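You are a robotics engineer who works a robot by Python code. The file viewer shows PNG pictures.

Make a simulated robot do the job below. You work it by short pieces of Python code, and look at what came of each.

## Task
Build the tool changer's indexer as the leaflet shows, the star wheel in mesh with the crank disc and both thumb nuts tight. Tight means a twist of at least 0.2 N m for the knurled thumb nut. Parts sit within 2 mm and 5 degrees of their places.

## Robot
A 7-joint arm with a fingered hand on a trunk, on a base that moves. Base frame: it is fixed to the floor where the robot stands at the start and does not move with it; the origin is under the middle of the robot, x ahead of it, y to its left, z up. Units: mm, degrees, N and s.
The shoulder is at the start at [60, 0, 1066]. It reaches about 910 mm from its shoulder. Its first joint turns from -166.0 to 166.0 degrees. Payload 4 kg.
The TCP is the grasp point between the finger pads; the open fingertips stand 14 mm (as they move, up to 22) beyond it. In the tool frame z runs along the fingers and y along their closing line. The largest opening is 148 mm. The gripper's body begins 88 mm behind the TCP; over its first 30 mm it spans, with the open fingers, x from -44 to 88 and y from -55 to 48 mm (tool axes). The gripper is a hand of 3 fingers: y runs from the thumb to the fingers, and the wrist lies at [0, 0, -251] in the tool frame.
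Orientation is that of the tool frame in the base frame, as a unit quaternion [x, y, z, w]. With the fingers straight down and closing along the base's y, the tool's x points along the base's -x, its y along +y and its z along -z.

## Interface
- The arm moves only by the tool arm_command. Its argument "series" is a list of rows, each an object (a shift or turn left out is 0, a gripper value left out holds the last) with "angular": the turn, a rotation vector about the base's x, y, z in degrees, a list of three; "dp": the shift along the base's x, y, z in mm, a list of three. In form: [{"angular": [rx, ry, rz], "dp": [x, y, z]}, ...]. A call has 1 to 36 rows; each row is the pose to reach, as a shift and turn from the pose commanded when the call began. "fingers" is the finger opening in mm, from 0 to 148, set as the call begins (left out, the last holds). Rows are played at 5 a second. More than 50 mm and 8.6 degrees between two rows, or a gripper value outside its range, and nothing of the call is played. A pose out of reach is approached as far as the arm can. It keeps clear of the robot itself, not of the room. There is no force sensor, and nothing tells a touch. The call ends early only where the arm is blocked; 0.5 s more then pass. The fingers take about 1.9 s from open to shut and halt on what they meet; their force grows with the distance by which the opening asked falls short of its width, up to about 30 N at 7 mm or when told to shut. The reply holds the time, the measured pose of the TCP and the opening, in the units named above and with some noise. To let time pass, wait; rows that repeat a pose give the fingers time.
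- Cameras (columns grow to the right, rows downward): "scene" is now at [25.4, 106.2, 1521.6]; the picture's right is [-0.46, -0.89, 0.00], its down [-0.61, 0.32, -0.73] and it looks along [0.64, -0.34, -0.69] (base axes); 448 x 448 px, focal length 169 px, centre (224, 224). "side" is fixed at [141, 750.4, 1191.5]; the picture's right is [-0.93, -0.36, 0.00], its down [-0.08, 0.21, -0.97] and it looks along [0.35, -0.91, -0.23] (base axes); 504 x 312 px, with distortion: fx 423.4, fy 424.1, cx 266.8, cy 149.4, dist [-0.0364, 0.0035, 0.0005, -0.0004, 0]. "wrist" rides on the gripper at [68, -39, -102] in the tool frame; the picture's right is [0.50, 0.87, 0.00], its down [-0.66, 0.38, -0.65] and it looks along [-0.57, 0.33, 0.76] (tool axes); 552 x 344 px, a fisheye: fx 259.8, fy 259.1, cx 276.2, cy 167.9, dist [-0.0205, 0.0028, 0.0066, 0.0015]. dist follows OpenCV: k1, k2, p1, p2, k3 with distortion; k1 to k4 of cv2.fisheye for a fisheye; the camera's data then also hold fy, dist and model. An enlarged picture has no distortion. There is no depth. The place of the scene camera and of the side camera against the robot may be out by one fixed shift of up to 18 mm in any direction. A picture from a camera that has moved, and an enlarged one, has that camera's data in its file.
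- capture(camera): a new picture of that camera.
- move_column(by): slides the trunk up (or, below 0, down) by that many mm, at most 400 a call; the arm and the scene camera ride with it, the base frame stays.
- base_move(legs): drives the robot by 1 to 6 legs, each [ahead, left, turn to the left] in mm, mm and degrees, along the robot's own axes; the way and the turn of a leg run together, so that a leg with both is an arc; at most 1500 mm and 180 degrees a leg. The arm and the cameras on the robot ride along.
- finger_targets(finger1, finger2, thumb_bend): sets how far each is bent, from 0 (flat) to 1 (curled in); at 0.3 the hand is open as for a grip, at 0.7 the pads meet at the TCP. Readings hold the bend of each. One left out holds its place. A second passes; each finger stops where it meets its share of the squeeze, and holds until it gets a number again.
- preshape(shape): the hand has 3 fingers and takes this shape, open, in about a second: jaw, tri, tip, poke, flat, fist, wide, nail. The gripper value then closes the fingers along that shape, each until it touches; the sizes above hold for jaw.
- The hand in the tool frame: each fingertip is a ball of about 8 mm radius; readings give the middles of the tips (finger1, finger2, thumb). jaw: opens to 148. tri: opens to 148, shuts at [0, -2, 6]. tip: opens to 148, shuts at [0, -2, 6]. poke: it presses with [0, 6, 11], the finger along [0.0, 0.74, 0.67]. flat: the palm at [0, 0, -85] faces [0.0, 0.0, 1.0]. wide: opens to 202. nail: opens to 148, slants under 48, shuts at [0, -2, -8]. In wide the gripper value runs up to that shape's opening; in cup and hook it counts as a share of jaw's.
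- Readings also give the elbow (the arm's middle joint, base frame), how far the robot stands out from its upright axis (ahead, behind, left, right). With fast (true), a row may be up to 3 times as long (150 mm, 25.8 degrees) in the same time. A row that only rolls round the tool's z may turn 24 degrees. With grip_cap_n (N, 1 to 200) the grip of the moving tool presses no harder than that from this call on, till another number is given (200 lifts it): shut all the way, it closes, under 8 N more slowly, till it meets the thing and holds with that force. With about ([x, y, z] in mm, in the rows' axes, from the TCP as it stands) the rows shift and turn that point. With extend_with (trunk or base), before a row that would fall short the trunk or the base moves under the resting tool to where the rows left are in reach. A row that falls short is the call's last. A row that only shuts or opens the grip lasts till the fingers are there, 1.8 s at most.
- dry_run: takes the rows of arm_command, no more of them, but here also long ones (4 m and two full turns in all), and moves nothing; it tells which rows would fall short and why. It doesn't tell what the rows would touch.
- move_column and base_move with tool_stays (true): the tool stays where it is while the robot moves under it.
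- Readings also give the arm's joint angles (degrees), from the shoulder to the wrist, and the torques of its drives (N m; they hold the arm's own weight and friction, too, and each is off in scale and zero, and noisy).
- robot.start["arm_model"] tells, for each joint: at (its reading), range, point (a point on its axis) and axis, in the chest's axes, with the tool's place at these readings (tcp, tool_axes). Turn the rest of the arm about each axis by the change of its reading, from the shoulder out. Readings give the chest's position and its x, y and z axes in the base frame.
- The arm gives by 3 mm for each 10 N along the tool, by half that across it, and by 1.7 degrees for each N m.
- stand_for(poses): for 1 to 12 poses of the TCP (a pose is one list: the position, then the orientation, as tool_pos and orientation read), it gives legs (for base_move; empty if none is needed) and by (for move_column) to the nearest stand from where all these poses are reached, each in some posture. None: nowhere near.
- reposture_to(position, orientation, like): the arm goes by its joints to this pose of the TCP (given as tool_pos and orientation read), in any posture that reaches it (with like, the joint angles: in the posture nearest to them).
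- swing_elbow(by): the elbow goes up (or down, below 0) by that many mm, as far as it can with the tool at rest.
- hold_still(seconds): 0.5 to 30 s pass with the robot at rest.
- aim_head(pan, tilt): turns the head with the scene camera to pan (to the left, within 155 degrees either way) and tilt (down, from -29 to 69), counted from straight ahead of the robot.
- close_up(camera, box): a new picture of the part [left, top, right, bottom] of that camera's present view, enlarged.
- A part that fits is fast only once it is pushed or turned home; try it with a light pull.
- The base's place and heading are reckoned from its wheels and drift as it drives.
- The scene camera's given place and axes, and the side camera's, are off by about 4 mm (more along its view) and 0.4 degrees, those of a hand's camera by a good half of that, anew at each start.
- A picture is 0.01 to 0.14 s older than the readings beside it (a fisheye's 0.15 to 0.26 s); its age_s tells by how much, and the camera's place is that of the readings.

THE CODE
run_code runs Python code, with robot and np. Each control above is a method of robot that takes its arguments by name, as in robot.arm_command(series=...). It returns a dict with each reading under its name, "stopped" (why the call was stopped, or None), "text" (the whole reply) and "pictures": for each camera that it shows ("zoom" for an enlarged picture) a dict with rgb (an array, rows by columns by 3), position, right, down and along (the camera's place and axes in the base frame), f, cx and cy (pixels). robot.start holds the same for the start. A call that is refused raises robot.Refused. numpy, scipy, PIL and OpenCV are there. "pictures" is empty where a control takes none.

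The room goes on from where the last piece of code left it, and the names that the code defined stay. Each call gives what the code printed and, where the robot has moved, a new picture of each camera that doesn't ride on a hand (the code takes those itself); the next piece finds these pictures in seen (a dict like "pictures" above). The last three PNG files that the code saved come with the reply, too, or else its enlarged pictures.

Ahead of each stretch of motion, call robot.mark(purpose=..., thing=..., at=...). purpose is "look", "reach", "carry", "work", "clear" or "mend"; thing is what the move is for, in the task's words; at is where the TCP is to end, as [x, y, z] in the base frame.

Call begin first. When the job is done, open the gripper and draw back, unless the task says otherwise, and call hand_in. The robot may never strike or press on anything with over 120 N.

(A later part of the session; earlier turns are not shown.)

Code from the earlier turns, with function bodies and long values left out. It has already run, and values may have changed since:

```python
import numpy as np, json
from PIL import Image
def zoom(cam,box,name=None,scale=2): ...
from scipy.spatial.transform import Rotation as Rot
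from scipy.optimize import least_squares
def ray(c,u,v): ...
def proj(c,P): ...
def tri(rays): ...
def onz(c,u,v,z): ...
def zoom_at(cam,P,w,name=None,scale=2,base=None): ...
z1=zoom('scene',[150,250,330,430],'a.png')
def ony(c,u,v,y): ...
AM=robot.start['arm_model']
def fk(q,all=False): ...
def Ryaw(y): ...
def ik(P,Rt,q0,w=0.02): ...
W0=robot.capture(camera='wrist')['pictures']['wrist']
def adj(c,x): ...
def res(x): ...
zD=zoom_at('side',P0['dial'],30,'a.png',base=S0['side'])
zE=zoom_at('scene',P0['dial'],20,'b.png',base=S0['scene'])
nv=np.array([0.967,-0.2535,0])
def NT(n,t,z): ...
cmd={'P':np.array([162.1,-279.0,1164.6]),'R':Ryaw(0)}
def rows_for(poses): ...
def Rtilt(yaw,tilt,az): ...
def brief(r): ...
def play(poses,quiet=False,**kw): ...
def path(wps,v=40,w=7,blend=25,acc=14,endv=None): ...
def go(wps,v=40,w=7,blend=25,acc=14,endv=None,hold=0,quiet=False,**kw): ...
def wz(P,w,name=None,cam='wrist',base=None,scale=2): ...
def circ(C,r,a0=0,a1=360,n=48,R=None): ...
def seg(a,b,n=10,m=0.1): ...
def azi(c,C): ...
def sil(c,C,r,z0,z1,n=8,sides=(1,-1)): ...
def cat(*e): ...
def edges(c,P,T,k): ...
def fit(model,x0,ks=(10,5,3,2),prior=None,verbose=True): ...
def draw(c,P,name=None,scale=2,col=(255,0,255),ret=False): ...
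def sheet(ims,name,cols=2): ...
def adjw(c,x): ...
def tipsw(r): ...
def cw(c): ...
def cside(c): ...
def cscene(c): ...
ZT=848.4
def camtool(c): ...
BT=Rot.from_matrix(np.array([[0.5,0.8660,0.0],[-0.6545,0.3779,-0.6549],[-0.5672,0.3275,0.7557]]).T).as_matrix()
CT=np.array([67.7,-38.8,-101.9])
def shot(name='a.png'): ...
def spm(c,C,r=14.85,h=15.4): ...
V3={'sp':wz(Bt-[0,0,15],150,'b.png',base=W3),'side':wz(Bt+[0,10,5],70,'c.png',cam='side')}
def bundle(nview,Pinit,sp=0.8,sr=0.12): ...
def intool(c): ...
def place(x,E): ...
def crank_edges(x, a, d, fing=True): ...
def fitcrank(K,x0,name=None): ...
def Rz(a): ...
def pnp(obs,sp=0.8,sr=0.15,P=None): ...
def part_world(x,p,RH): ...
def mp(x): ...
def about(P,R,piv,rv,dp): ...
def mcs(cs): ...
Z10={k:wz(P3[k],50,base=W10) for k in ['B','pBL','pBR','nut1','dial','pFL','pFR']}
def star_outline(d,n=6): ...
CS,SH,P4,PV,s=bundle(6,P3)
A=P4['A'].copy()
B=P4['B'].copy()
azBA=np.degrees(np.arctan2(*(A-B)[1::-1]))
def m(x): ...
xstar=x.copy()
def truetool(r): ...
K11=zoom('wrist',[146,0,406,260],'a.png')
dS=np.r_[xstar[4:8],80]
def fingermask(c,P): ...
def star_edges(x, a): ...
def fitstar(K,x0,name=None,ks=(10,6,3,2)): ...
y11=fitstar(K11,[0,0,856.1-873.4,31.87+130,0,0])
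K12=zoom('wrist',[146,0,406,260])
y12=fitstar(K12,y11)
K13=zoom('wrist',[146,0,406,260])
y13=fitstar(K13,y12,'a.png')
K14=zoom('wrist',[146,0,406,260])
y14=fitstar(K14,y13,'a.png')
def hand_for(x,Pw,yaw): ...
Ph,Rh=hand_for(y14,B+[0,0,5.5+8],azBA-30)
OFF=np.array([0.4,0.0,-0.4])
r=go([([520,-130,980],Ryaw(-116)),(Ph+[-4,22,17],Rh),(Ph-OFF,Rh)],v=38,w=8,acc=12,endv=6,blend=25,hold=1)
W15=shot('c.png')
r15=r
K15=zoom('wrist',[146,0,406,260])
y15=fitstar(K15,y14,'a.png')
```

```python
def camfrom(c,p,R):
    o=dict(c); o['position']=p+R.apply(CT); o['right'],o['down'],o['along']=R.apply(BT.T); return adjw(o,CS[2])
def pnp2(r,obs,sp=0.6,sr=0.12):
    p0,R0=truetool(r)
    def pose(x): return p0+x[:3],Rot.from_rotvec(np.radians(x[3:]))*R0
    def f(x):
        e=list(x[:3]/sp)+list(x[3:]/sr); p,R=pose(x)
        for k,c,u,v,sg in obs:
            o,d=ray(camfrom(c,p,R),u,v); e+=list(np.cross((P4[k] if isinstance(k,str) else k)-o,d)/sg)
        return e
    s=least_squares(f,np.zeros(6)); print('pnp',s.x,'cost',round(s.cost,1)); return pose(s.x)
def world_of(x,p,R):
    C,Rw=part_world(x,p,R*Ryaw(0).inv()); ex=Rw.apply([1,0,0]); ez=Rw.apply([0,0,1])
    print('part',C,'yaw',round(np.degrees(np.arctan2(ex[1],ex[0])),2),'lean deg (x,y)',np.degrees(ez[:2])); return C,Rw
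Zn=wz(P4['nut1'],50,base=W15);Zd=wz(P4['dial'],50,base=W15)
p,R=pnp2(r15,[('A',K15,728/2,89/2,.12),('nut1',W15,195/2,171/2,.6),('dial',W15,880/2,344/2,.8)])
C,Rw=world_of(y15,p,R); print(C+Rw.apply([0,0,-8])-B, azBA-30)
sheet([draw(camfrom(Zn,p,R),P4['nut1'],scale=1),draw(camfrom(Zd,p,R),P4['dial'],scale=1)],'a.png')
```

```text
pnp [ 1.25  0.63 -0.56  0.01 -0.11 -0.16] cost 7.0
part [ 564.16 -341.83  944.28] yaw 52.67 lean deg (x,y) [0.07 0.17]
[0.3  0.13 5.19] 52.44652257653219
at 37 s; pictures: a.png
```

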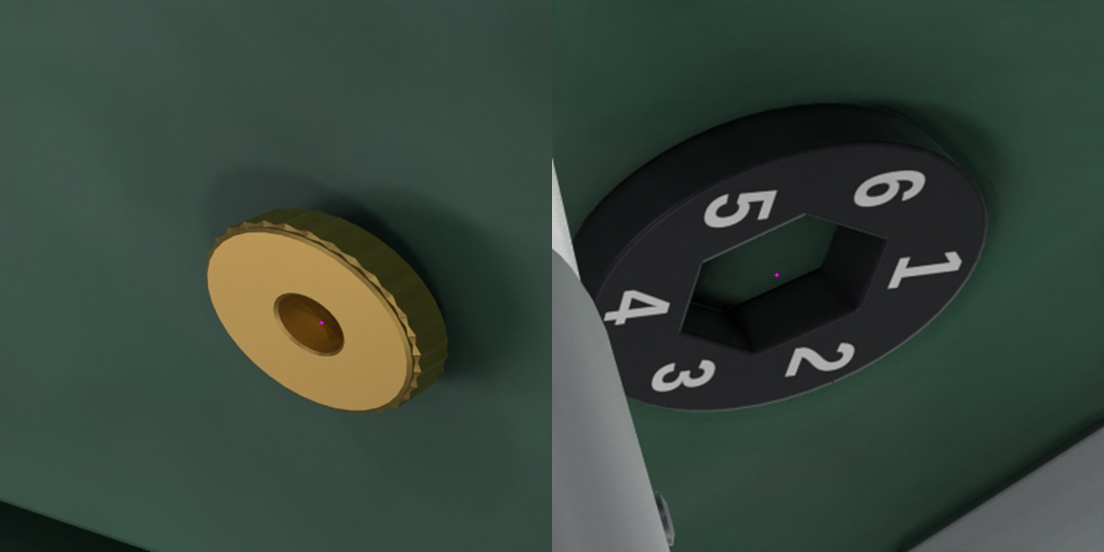

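```python
Pn,Rn=about(cmd['P'],cmd['R'],C,[0.1,0,-0.2],[-0.3,-0.1,-44.5])
r=go([(Pn,Rn)],v=8,w=3,acc=4,endv=3)
W16=shot(None); r16=r; K16=zoom('wrist',[146,0,406,260]); y16=fitstar(K16,y15,'a.png')
S16=wz(B+[-5,10,-30],70,'b.png',cam='side')
M16=zoom('wrist',[225,0,385,100],'c.png')
C,Rw=world_of(y16,*truetool(r))
```

```text
t=38.4 pos=[564.0, -339.3, 917.6] open=29.2 stop=None
 tips=[[17.1, 10.6, 5.8], [-20.3, 11.1, 4.7], [0.2, -22.4, 4.6]] bend=[0.64, 0.62, 0.62]
 q=[14.5, 59.8, -45.1, 55.5, 38.1, 77.7, -31.3]
 tq=[-0.85, -22.1, -4.09, -5.87, -0.07, 0.42, -0.02] chest=[0.0, -1.6, 1065.5] elbow=[347.3, -101.8, 1211.3]
 err [-0.47  0.77  0.25] [-0.11  0.17 -0.23]
camtool [ 563.88 -338.06  918.26] -cmd [-0.59  2.01  0.92] [-0.05  0.07 -0.17]
fit [  2.64  -0.48 -17.56 161.37   0.26  -0.56] med res px 0.21 n 186
part [ 562.06 -342.5   902.1 ] yaw 51.59 lean deg (x,y) [0.7  0.86]
at 38 s; pictures: scene, side, a.png, b.png, c.png
```

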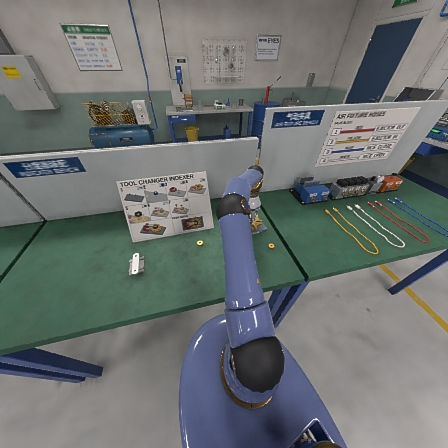

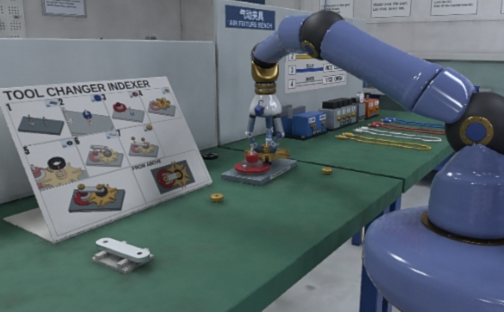

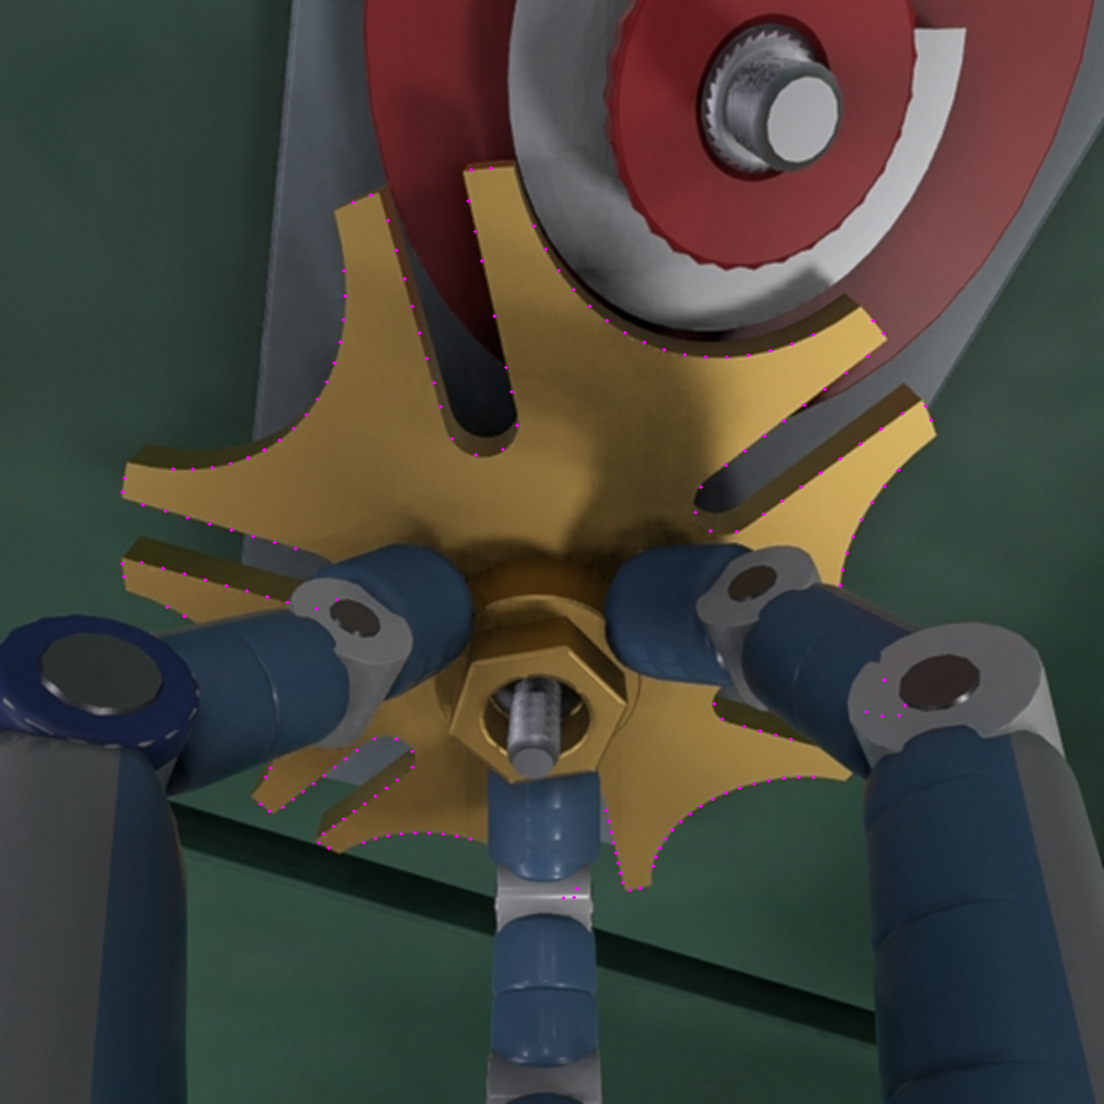

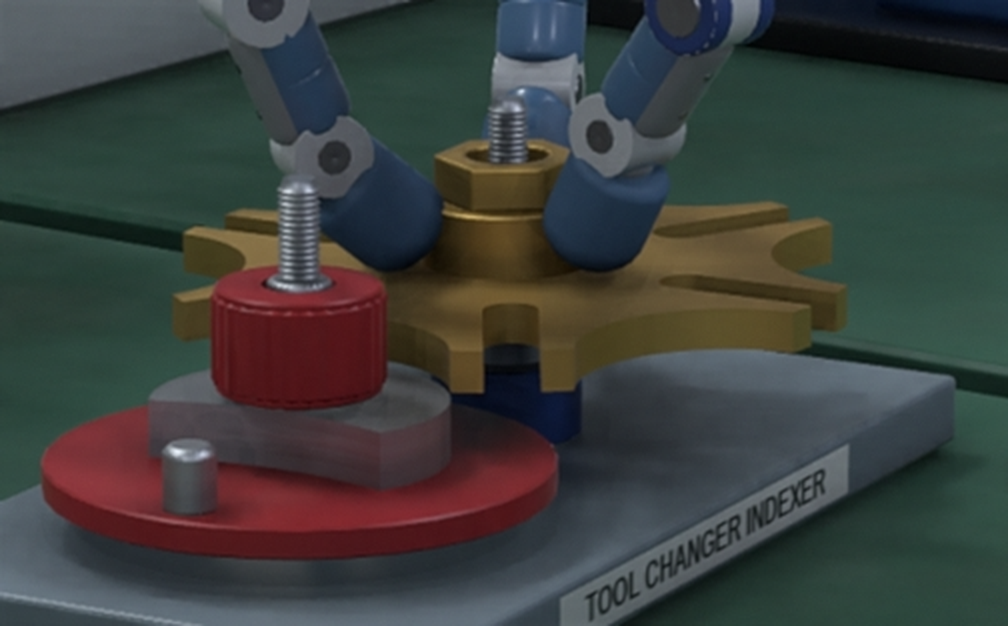

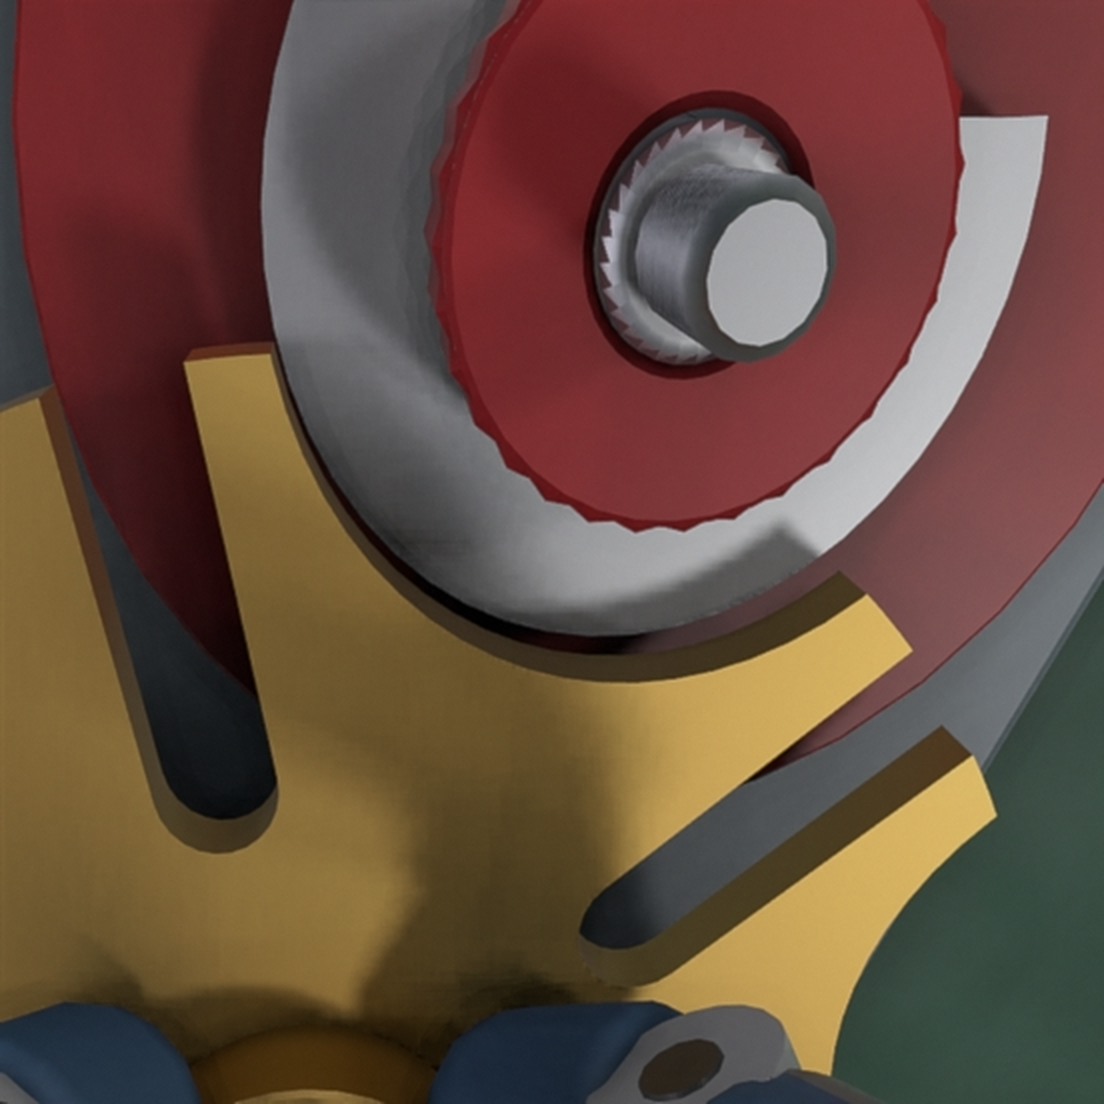

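```python
p,R=pnp2(r16,[('A',M16,767/2,272/2,.1),('B',K16,535/2,756/2,.15)],sp=0.8,sr=0.2)
C,Rw=world_of(y16,p,R)
c=camfrom(M16,p,R)
m=lambda x:[(c,*circ([x[0],x[1],888.8],x[2],azBA+180-100,azBA+180+100,60))]
xl=fit(m,[A[0],A[1],27.8],ks=(8,4,2))
ac=C+Rw.apply([80*np.cos(np.radians(30)),80*np.sin(np.radians(30)),-8]); print('arc centre',ac,'-lock',ac[:2]-xl[:2],'C-B',C-B,'gap',dS[3]-xl[2])
```

```text
pnp [ 1.46  0.49 -0.12 -0.04  0.02  0.15] cost 2.5
part [ 563.52 -342.03  901.98] yaw 51.74 lean deg (x,y) [0.72 0.91]
fit [ 574.53 -262.58   28.41] med res px 0.21 n 61
arc centre [ 574.9  -263.    892.59] -lock [ 0.37 -0.42] C-B [ -0.33  -0.04 -29.11] gap -0.10710151068655094
at 38 s; pictures: none, as the robot has not moved
```

```python
Pn,Rn=about(cmd['P'],cmd['R'],C+[0,0,5],[0.7,-0.5,0.6],[0.2,0,0])
r=go([(Pn+[0,0,-1.5],Rn),(Pn+[0,0,-13.5],Rn)],v=3.5,w=1.5,acc=2,blend=1)
W17=shot(None); r17=r; K17=zoom('wrist',[146,0,406,260]); y17=fitstar(K17,y16,'a.png')
S17=wz(B+[-5,10,-35],70,'b.png',cam='side')
M17=zoom('wrist',[225,0,385,100],'c.png')
C,Rw=world_of(y17,*truetool(r))
```

```text
t=39.7 pos=[562.8, -341.2, 905.2] open=28.8 stop=None
 tips=[[17.1, 10.6, 5.8], [-20.3, 11.1, 4.7], [0.7, -21.9, 5.2]] bend=[0.64, 0.62, 0.62]
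 q=[15.2, 60.5, -44.1, 55.8, 38.6, 76.7, -32.6]
 tq=[-0.82, -20.3, -3.52, -5.22, -0.02, 0.12, -0.01] chest=[-0.4, -1.4, 1065.6] elbow=[349.7, -104.3, 1208.2]
 err [-1.76 -1.02  1.32] [-0.06  0.22 -0.01]
camtool [ 564.65 -338.06  905.13] -cmd [0.1  2.13 1.25] [-0.06  0.15 -0.06]
fit [  2.72  -0.6  -17.76 161.45   0.58  -0.6 ] med res px 0.23 n 182
part [ 561.98 -343.17  890.57] yaw 52.48 lean deg (x,y) [0.03 0.3 ]
at 40 s; pictures: scene, side, a.png, b.png, c.png
```

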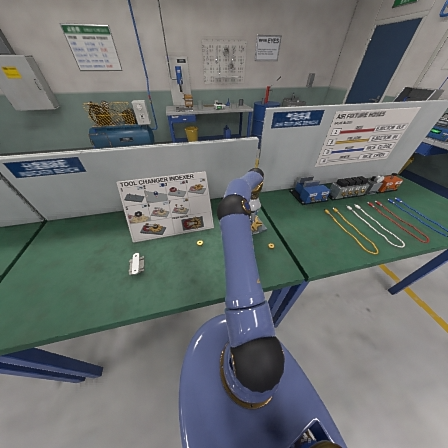

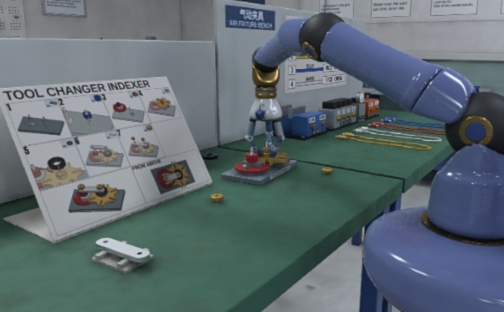

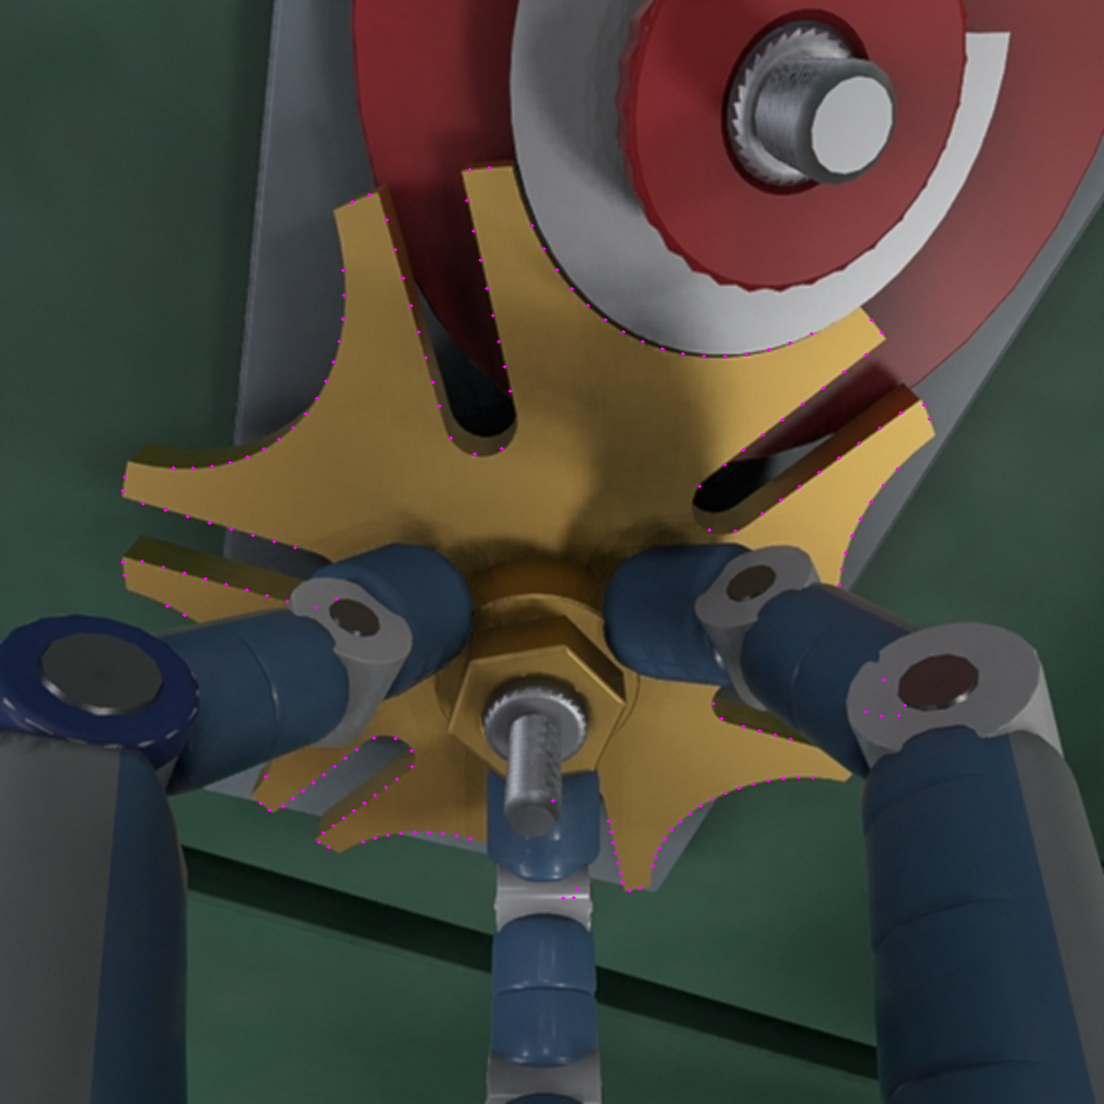

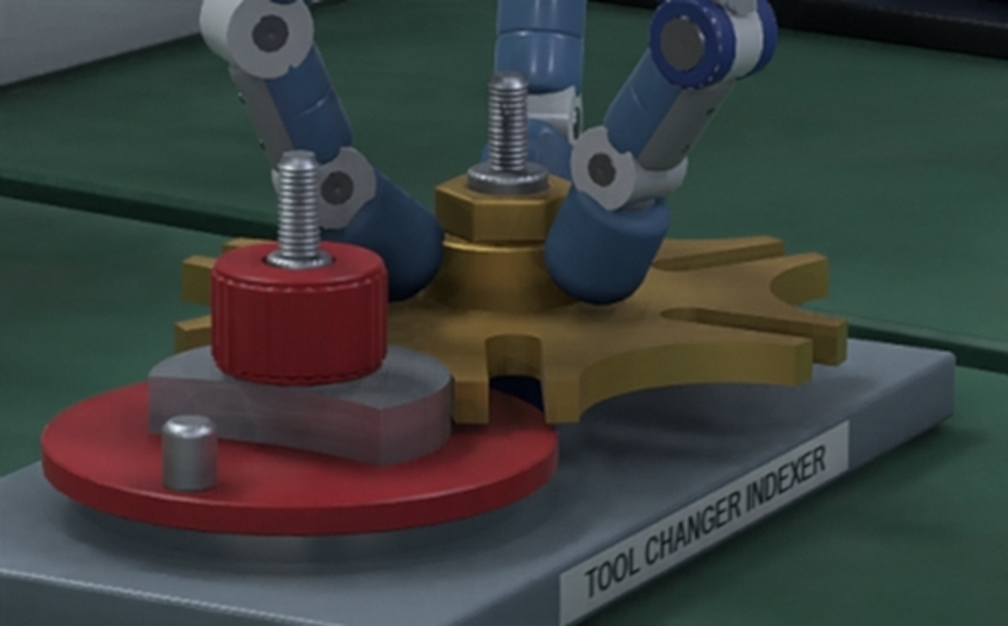

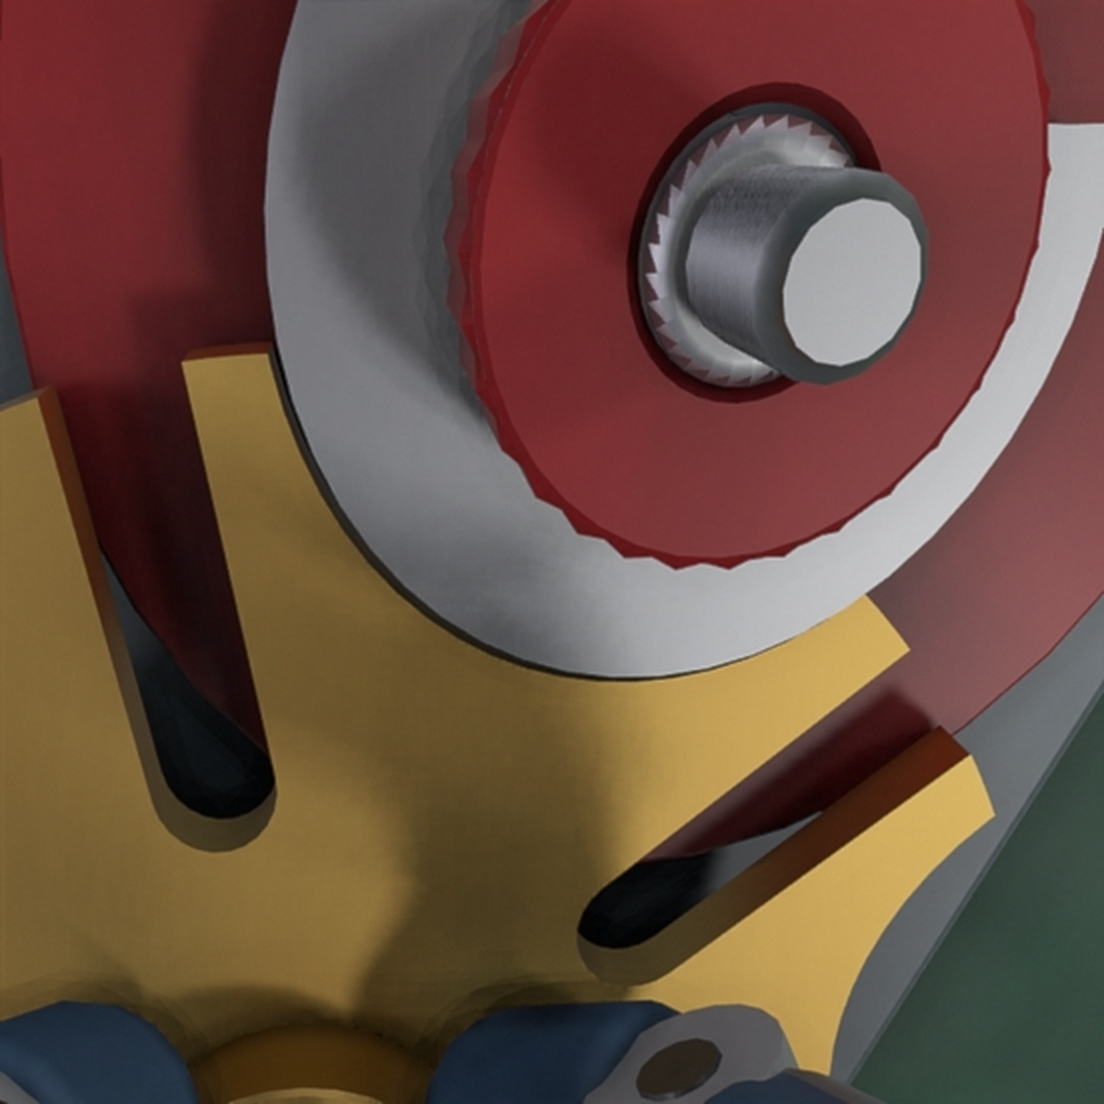

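```python
w0=adj(cw(W0),PV[0])
Image.fromarray(W0['rgb'][0:190,180:480]).resize((1500,950),Image.LANCZOS).save('a.png')
zc=cscene(z1)
print('edge',[onz(zc,u/2,v/2,ZT) for u,v in[(0,320),(400,228),(768,143)]],[onz(zc,u/2,v/2,ZT)@nv for u,v in[(0,320),(400,228),(768,143)]])
print('leg feet',[onz(zc,u/2,v/2,0) for u,v in[(547,360),(583,388),(605,390),(632,386)]])
print('wrist: edge n',[onz(w0,u/2,v/2,ZT)@nv for u,v in[(430,42),(600,200),(810,410)]])
print('wrist: nose',[(onz(w0,u/2,v/2,815),round(onz(w0,u/2,v/2,815)@nv)) for u,v in[(745,100),(730,170),(735,230),(760,280),(800,310)]])
print('cage',[onz(w0,u/2,v/2,z) for z in(60,150) for u,v in[(605,60),(640,115),(700,142),(565,10)]])
print('leg',[onz(w0,u/2,v/2,0) for u,v in[(515,20),(503,10)]])
# dial geometry
def hexe(r,z,ks=range(6),n=5):
    v=[np.array([r*np.cos(np.radians(60*k)),r*np.sin(np.radians(60*k)),z]) for k in range(7)]
    return cat(*[seg(v[k],v[k+1],n,.15) for k in ks])
cd=[adj(cw(V3['dial']),PV[3]),adj(cw(Z10['dial']),PV[5]),cside(zD),cscene(zE)]
def m(x):
    out=[]
    for i,c in enumerate(cd):
        a=azi(c,x[:3])-x[3]; out.append((c,*place(np.r_[x[:4],0,0],cat(hexe(x[6],0),circ([0,0,-.3],x[4],a+95,a+265,30),circ([0,0,-x[5]+.3],x[4],a-70,a+70,30)))))
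    return out
v=onz(cd[0],258,214,858.7)-P4['dial']; h0=np.degrees(np.arctan2(v[1],v[0]))%60; print(v,h0)
xd=fit(m,[*P4['dial'],h0,25,9,14],ks=(8,5,3,2))
sheet([draw(c,P,scale=1) for c,P,T in m(xd)],'b.png')
```

```text
edge [array([353.05, 229.13, 848.4 ]), array([275.75, -64.14, 848.4 ]), array([ 193.12, -378.79,  848.4 ])] [np.float64(283.3100653665394), np.float64(282.90503609306717), np.float64(282.7699252006368)]
leg feet [array([ 288.44, -369.79,    0.  ]), array([ 229.38, -396.31,    0.  ]), array([ 210.97, -425.4 ,    0.  ]), array([ 195.47, -466.97,    0.  ])]
wrist: edge n [np.float64(274.97436371333185), np.float64(281.64702204720044), np.float64(273.06940659138866)]
wrist: nose [(array([  95.57, -114.22,  815.  ]), 121), (array([160.24, -81.76, 815.  ]), 176), (array([209.17, -33.55, 815.  ]), 211), (array([240.96,  34.8 , 815.  ]), 224), (array([244.34, 111.71, 815.  ]), 208)]
cage [array([ 212.16, -109.31,   60.  ]), array([283.69,  34.33,  60.  ]), array([258.44, 200.07,  60.  ]), array([ 155.42, -247.82,   60.  ]), array([ 203.2 , -124.94,  150.  ]), array([269.4,   8. , 150. ]), array([246.03, 161.38, 150.  ]), array([ 150.69, -253.12,  150.  ])]
leg [array([ 237.11, -332.56,    0.  ]), array([ 228.1 , -369.28,    0.  ])]
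[ -8.49 -11.51   0.02] 53.591129453073975
fit [ 781.74 -403.76  858.86   52.2    25.88   11.41   14.77] med res px 0.56 n 247
at 40 s; pictures: a.png, b.png
```

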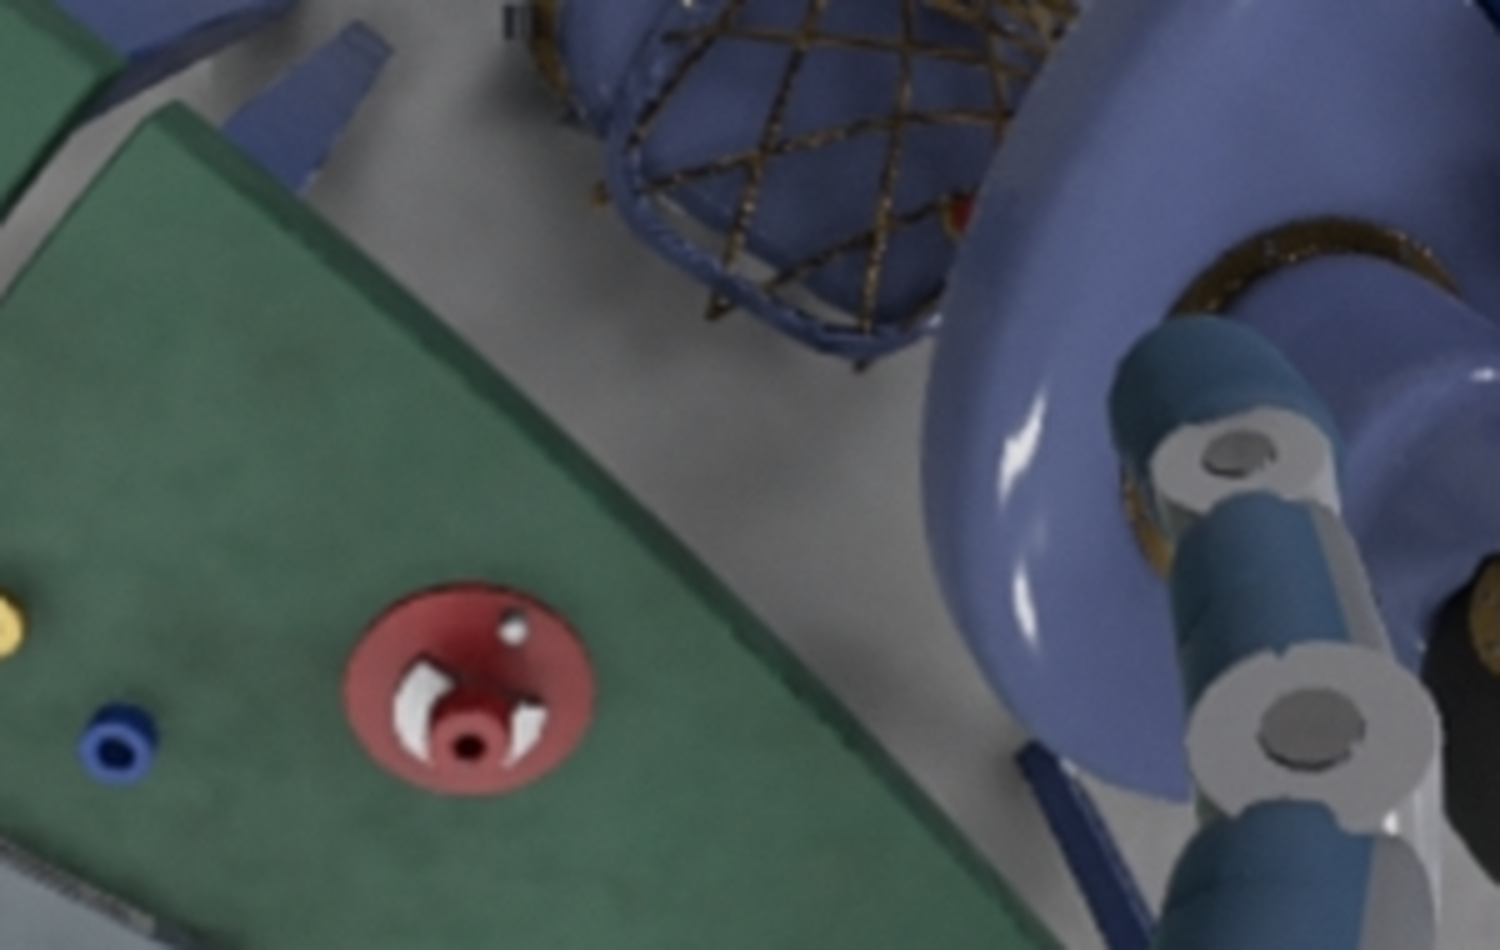

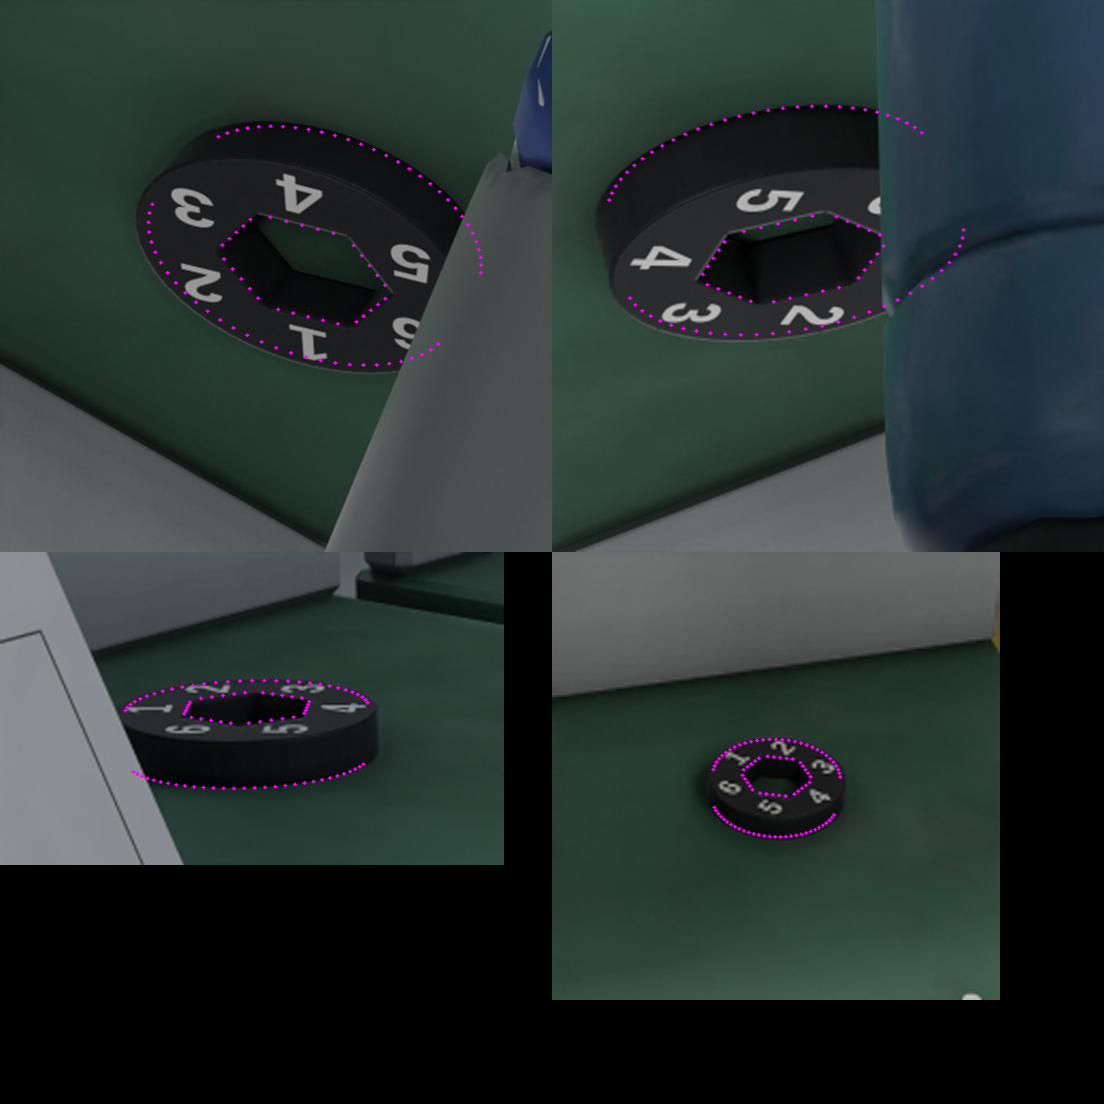

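```python
xd=fit(m,[*P4['dial'],52.2,28,10,14.8],ks=(6,4,3,2))
sheet([draw(c,P,scale=1) for c,P,T in m(xd)],'b.png')
q0=np.array(r17['joint angles'])
rng=np.array(AM['range'])
def ikb(P,Rt,q0,w=0.03):
    def f(q):
        p,T=fk(q); return np.r_[p-P,200*Rot.from_matrix(T@Rt.as_matrix().T).as_rotvec(),w*(q-q0)]
    s=least_squares(f,np.clip(np.array(q0,float),rng[:,0]+3.1,rng[:,1]-3.1),bounds=(rng[:,0]+3,rng[:,1]-3)); return s.x,np.linalg.norm(s.fun[:6])
ch=np.array([0,-75,1065.5]); D=xd[:3]
for az in(-45,-35,-25,-15):
  for tilt in (36,):
    for sgn in(-1,1):
        R=Rtilt(az+90,tilt,az); P=D-R.apply([0,0,6])
        q,e=ikb(P-ch,R,[15,70,-45,35,40,50,165*sgn]); print(az,tilt,sgn,q,round(e,1))
E=np.array([672,-265,858.5])
for az in(-45,-35,-25,-15,0):
  for tilt in (0,8):
    for sgn in(-1,1):
        R=Rtilt(az+90,tilt,az); P=E-R.apply([0,0,6])
        q,e=ikb(P-ch,R,[15,70,-45,35,40,70,165*sgn]); print('end',az,tilt,sgn,q,round(e,1))
```

```text
fit [ 781.95 -403.9   858.71   52.27   27.71   10.63   14.86] med res px 0.47 n 324
-45 36 -1 [   8.12   79.06  -47.73   32.56   36.9    43.95 -161.59] 0.0
-45 36 1 [ -3.45  86.   -79.7   52.03  89.79  46.   169.  ] 24.9
-35 36 -1 [  16.01   71.38  -18.36   39.78   11.61   35.11 -169.  ] 0.1
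-35 36 1 [  2.13  86.17 -79.57  41.65  86.31  50.15 169.  ] 2.1
-25 36 -1 [  29.93   70.08   16.03   42.06  -23.     33.72 -169.  ] 0.1
-25 36 1 [ 12.42  73.07 -36.1   41.99  47.63  37.64 161.31] 0.0
-15 36 -1 [  45.17   81.76   66.91   41.31  -73.65   45.71 -169.  ] 1.3
-15 36 1 [ 17.03  72.7  -29.9   40.2   49.92  39.85 146.53] 0.0
end -45 0 -1 [   3.91   69.72  -41.05   41.83   39.1    77.67 -165.55] 0.0
end -45 0 1 [-11.71  84.64 -89.62  61.93  89.87  88.67 169.  ] 33.0
end -45 8 -1 [  -3.35   63.34  -42.54   58.69   38.15   62.92 -168.73] 0.0
end -45 8 1 [-16.67  84.89 -90.1   68.37  89.83  82.27 169.  ] 21.4
end -35 0 -1 [  10.4    66.2   -19.85   41.8    18.84   74.17 -169.  ] 0.0
end -35 0 1 [ -7.6   85.89 -91.76  51.55  89.52  92.19 169.  ] 12.8
end -35 8 -1 [   7.3    57.52  -18.41   59.78   15.41   57.23 -169.  ] 0.0
end -35 8 1 [-12.61  78.83 -78.99  59.93  76.38  78.4  169.  ] 0.3
end -25 0 -1 [  20.5    65.33    9.33   41.84   -8.85   73.31 -169.  ] 0.1
end -25 0 1 [ -1.2   76.01 -64.    41.96  61.31  83.97 169.  ] 0.1
end -25 8 -1 [  18.77   56.05    4.02   60.41   -5.42   55.8  -169.  ] 0.1
end -25 8 1 [ -2.83  62.65 -42.7   60.41  41.57  62.24 168.28] 0.0
end -15 0 -1 [  30.46   69.52   40.46   42.01  -38.54   77.43 -169.  ] 0.2
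end -15 0 1 [  3.91  69.72 -41.05  41.83  39.1   77.67 164.45] 0.0
end -15 8 -1 [  30.34   58.53   26.89   60.57  -26.65   58.19 -169.  ] 0.1
end -15 8 1 [ -1.25  61.79 -40.08  60.54  40.55  61.78 158.08] 0.0
end 0 0 -1 [  41.85   85.54   91.     50.96  -88.67   91.94 -169.  ] 11.9
end 0 0 1 [  4.46  69.3  -39.07  41.82  37.2   77.25 150.01] 0.0
end 0 8 -1 [  46.57   76.39   74.49   60.12  -72.01   75.87 -169.  ] 0.6
end 0 8 1 [  1.4   61.02 -36.2   59.83  38.89  62.   143.15] 0.0
at 40 s; pictures: b.png
```

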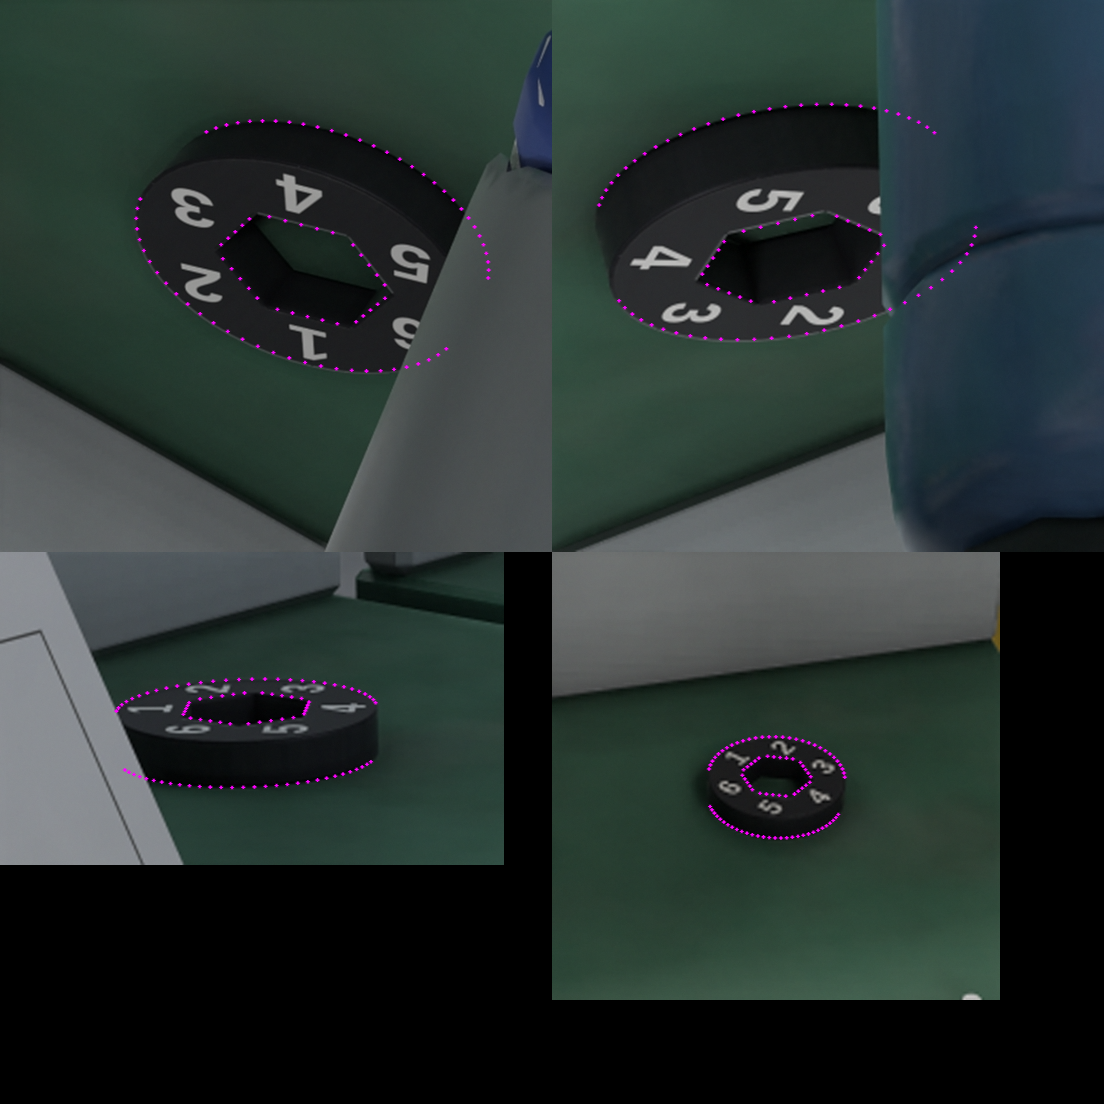

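```python
robot.mark(purpose='clear',thing='star wheel',at=[610,-250,980])
r=play([(cmd['P'],cmd['R'])],fingers=54,quiet=True)
print(brief(r))
P0_=cmd['P'].copy()
ps=path([(P0_+[0,0,62],Ryaw(-105)),([585,-300,982],Ryaw(-40)),([610,-250,980],Ryaw(42))],v=30,w=8.3,acc=12,blend=20)
print(len(ps)); r=play(ps)
SA=wz(B+[0,40,-35],84,'a.png',cam='side'); W18=shot('b.png')
```

```text
t=41.6 pos=[563.3, -339.3, 903.6] open=58.8 stop=None
 tips=[[33.5, 18.9, 5.5], [-35.0, 20.1, 6.1], [-0.1, -35.0, 5.7]] bend=[0.54, 0.52, 0.55]
 q=[15.1, 60.6, -44.1, 56.1, 38.5, 76.4, -32.6]
 tq=[-0.6, -17.6, -3.23, -4.59, -0.04, 0.12, 0.03] chest=[-0.6, -1.2, 1065.5] elbow=[349.6, -104.0, 1206.0]
23
t=46.8 pos=[609.3, -249.3, 980.2] open=55.1 stop=None
 tips=[[31.0, 17.5, 5.5], [-30.5, 17.2, 5.8], [-0.1, -35.0, 5.7]] bend=[0.55, 0.55, 0.55]
 q=[15.4, 50.5, -20.6, 51.7, 16.0, 80.0, -163.6]
 tq=[-0.45, -17.98, -1.59, -5.78, -0.15, 0.07, 0.06] chest=[0.9, -0.2, 1064.8] elbow=[327.1, -89.8, 1254.9]
 err [-0.7  0.7  0.2] [0.   0.   0.09]
camtool [ 610.14 -249.39  981.31] -cmd [0.14 0.61 1.31] [-0.1  -0.1  -0.09]
at 47 s; pictures: scene, side, a.png, b.png
```

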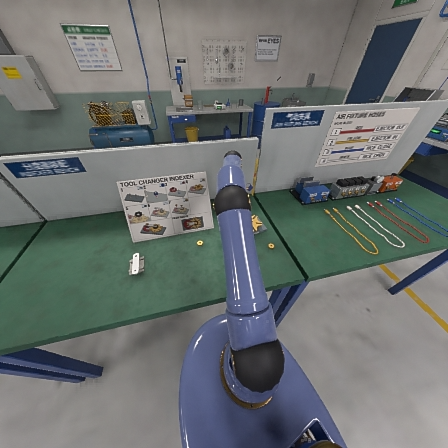

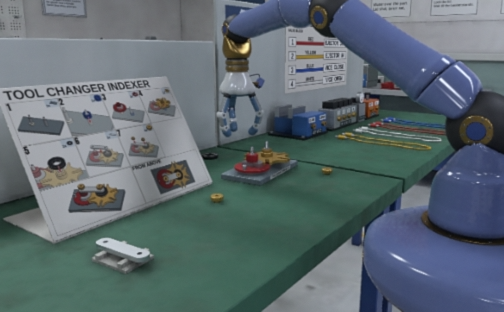

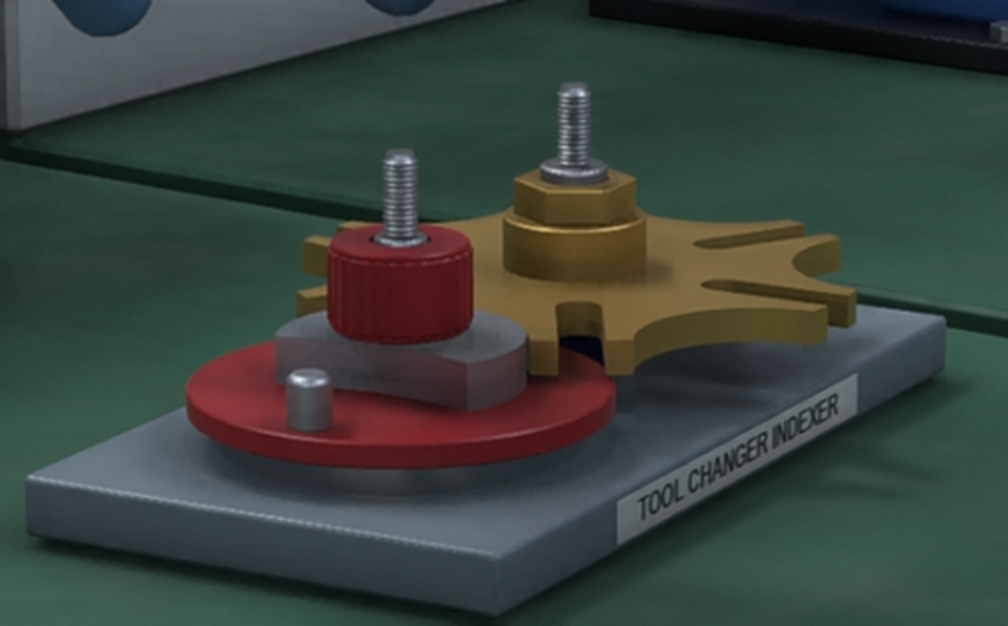

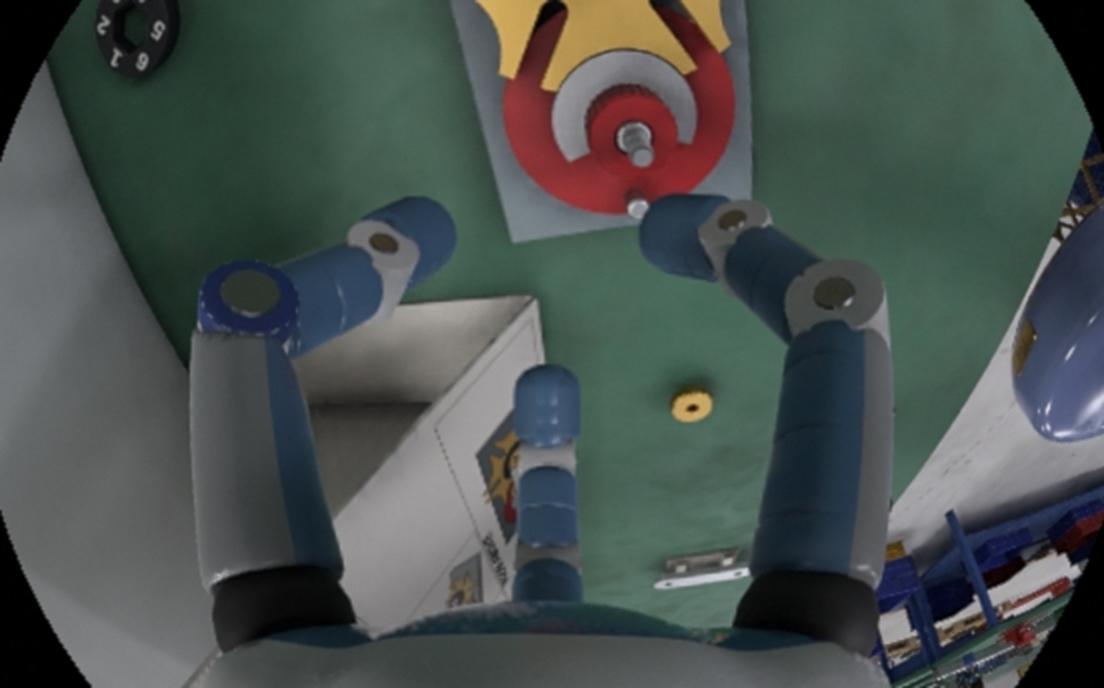

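```python
rb=r
robot.mark(purpose='reach',thing='dial',at=[779,-401,862])
r=robot.base_move(legs=[[0,-75,0]]); print(r['text'])
rb2=r
r=robot.preshape(shape='poke'); print(brief(r))
W19=shot('b.png'); r19=r
Sp=wz([610,-315,1010],110,'a.png',cam='side')
```

```text
clock: 48.3
tool_pos: [609.6, -323.9, 979.8]
orientation: [-0.358, 0.934, 0.0, 0.0]
opening: 55.1
shape: tri
bend: [0.55, 0.55, 0.55]
fingertips: [[31.0, 17.5, 5.5], [-30.2, 16.7, 5.8], [-0.1, -35.0, 5.7]]
joint angles: [15.4, 50.6, -20.6, 51.7, 16.0, 80.0, -163.6]
joint torques: [-0.35, -18.18, -1.37, -5.59, -0.1, -0.05, 0.06]
elbow: [331.5, -163.3, 1252.3]
trunk travel left (down, up): [-501.0, 89.0]
robot x, y, heading: [-0.9, -75.4, -0.1]
stands out: [666.0, 285.0, 307.0, 353.0]
chest position: [0.8, -75.2, 1065.9]
chest axes: [[1.0, -0.0008, -0.0001], [0.0008, 1.0, -0.0001], [0.0001, 0.0001, 1.0]]
head pan, tilt: [-27.6, 43.5]
t=49.9 pos=[609.6, -323.8, 979.8] open=0.0 stop=None
 tips=[[15.6, 9.4, -31.4], [-16.7, 9.4, -31.6], [-0.6, 2.8, 4.7]] bend=[0.78, 0.78, 0.92]
 q=[15.4, 50.6, -20.6, 51.7, 16.0, 80.0, -163.6]
 tq=[-0.6, -18.19, -1.2, -5.65, -0.05, -0.05, 0.06] chest=[0.8, -75.0, 1065.9] elbow=[331.5, -163.3, 1252.3]
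camtool [ 610.17 -324.99  979.72] -cmd [  0.17 -74.99  -0.28] [-0.08 -0.05 -0.19]
at 50 s; pictures: scene, side, b.png, a.png
```

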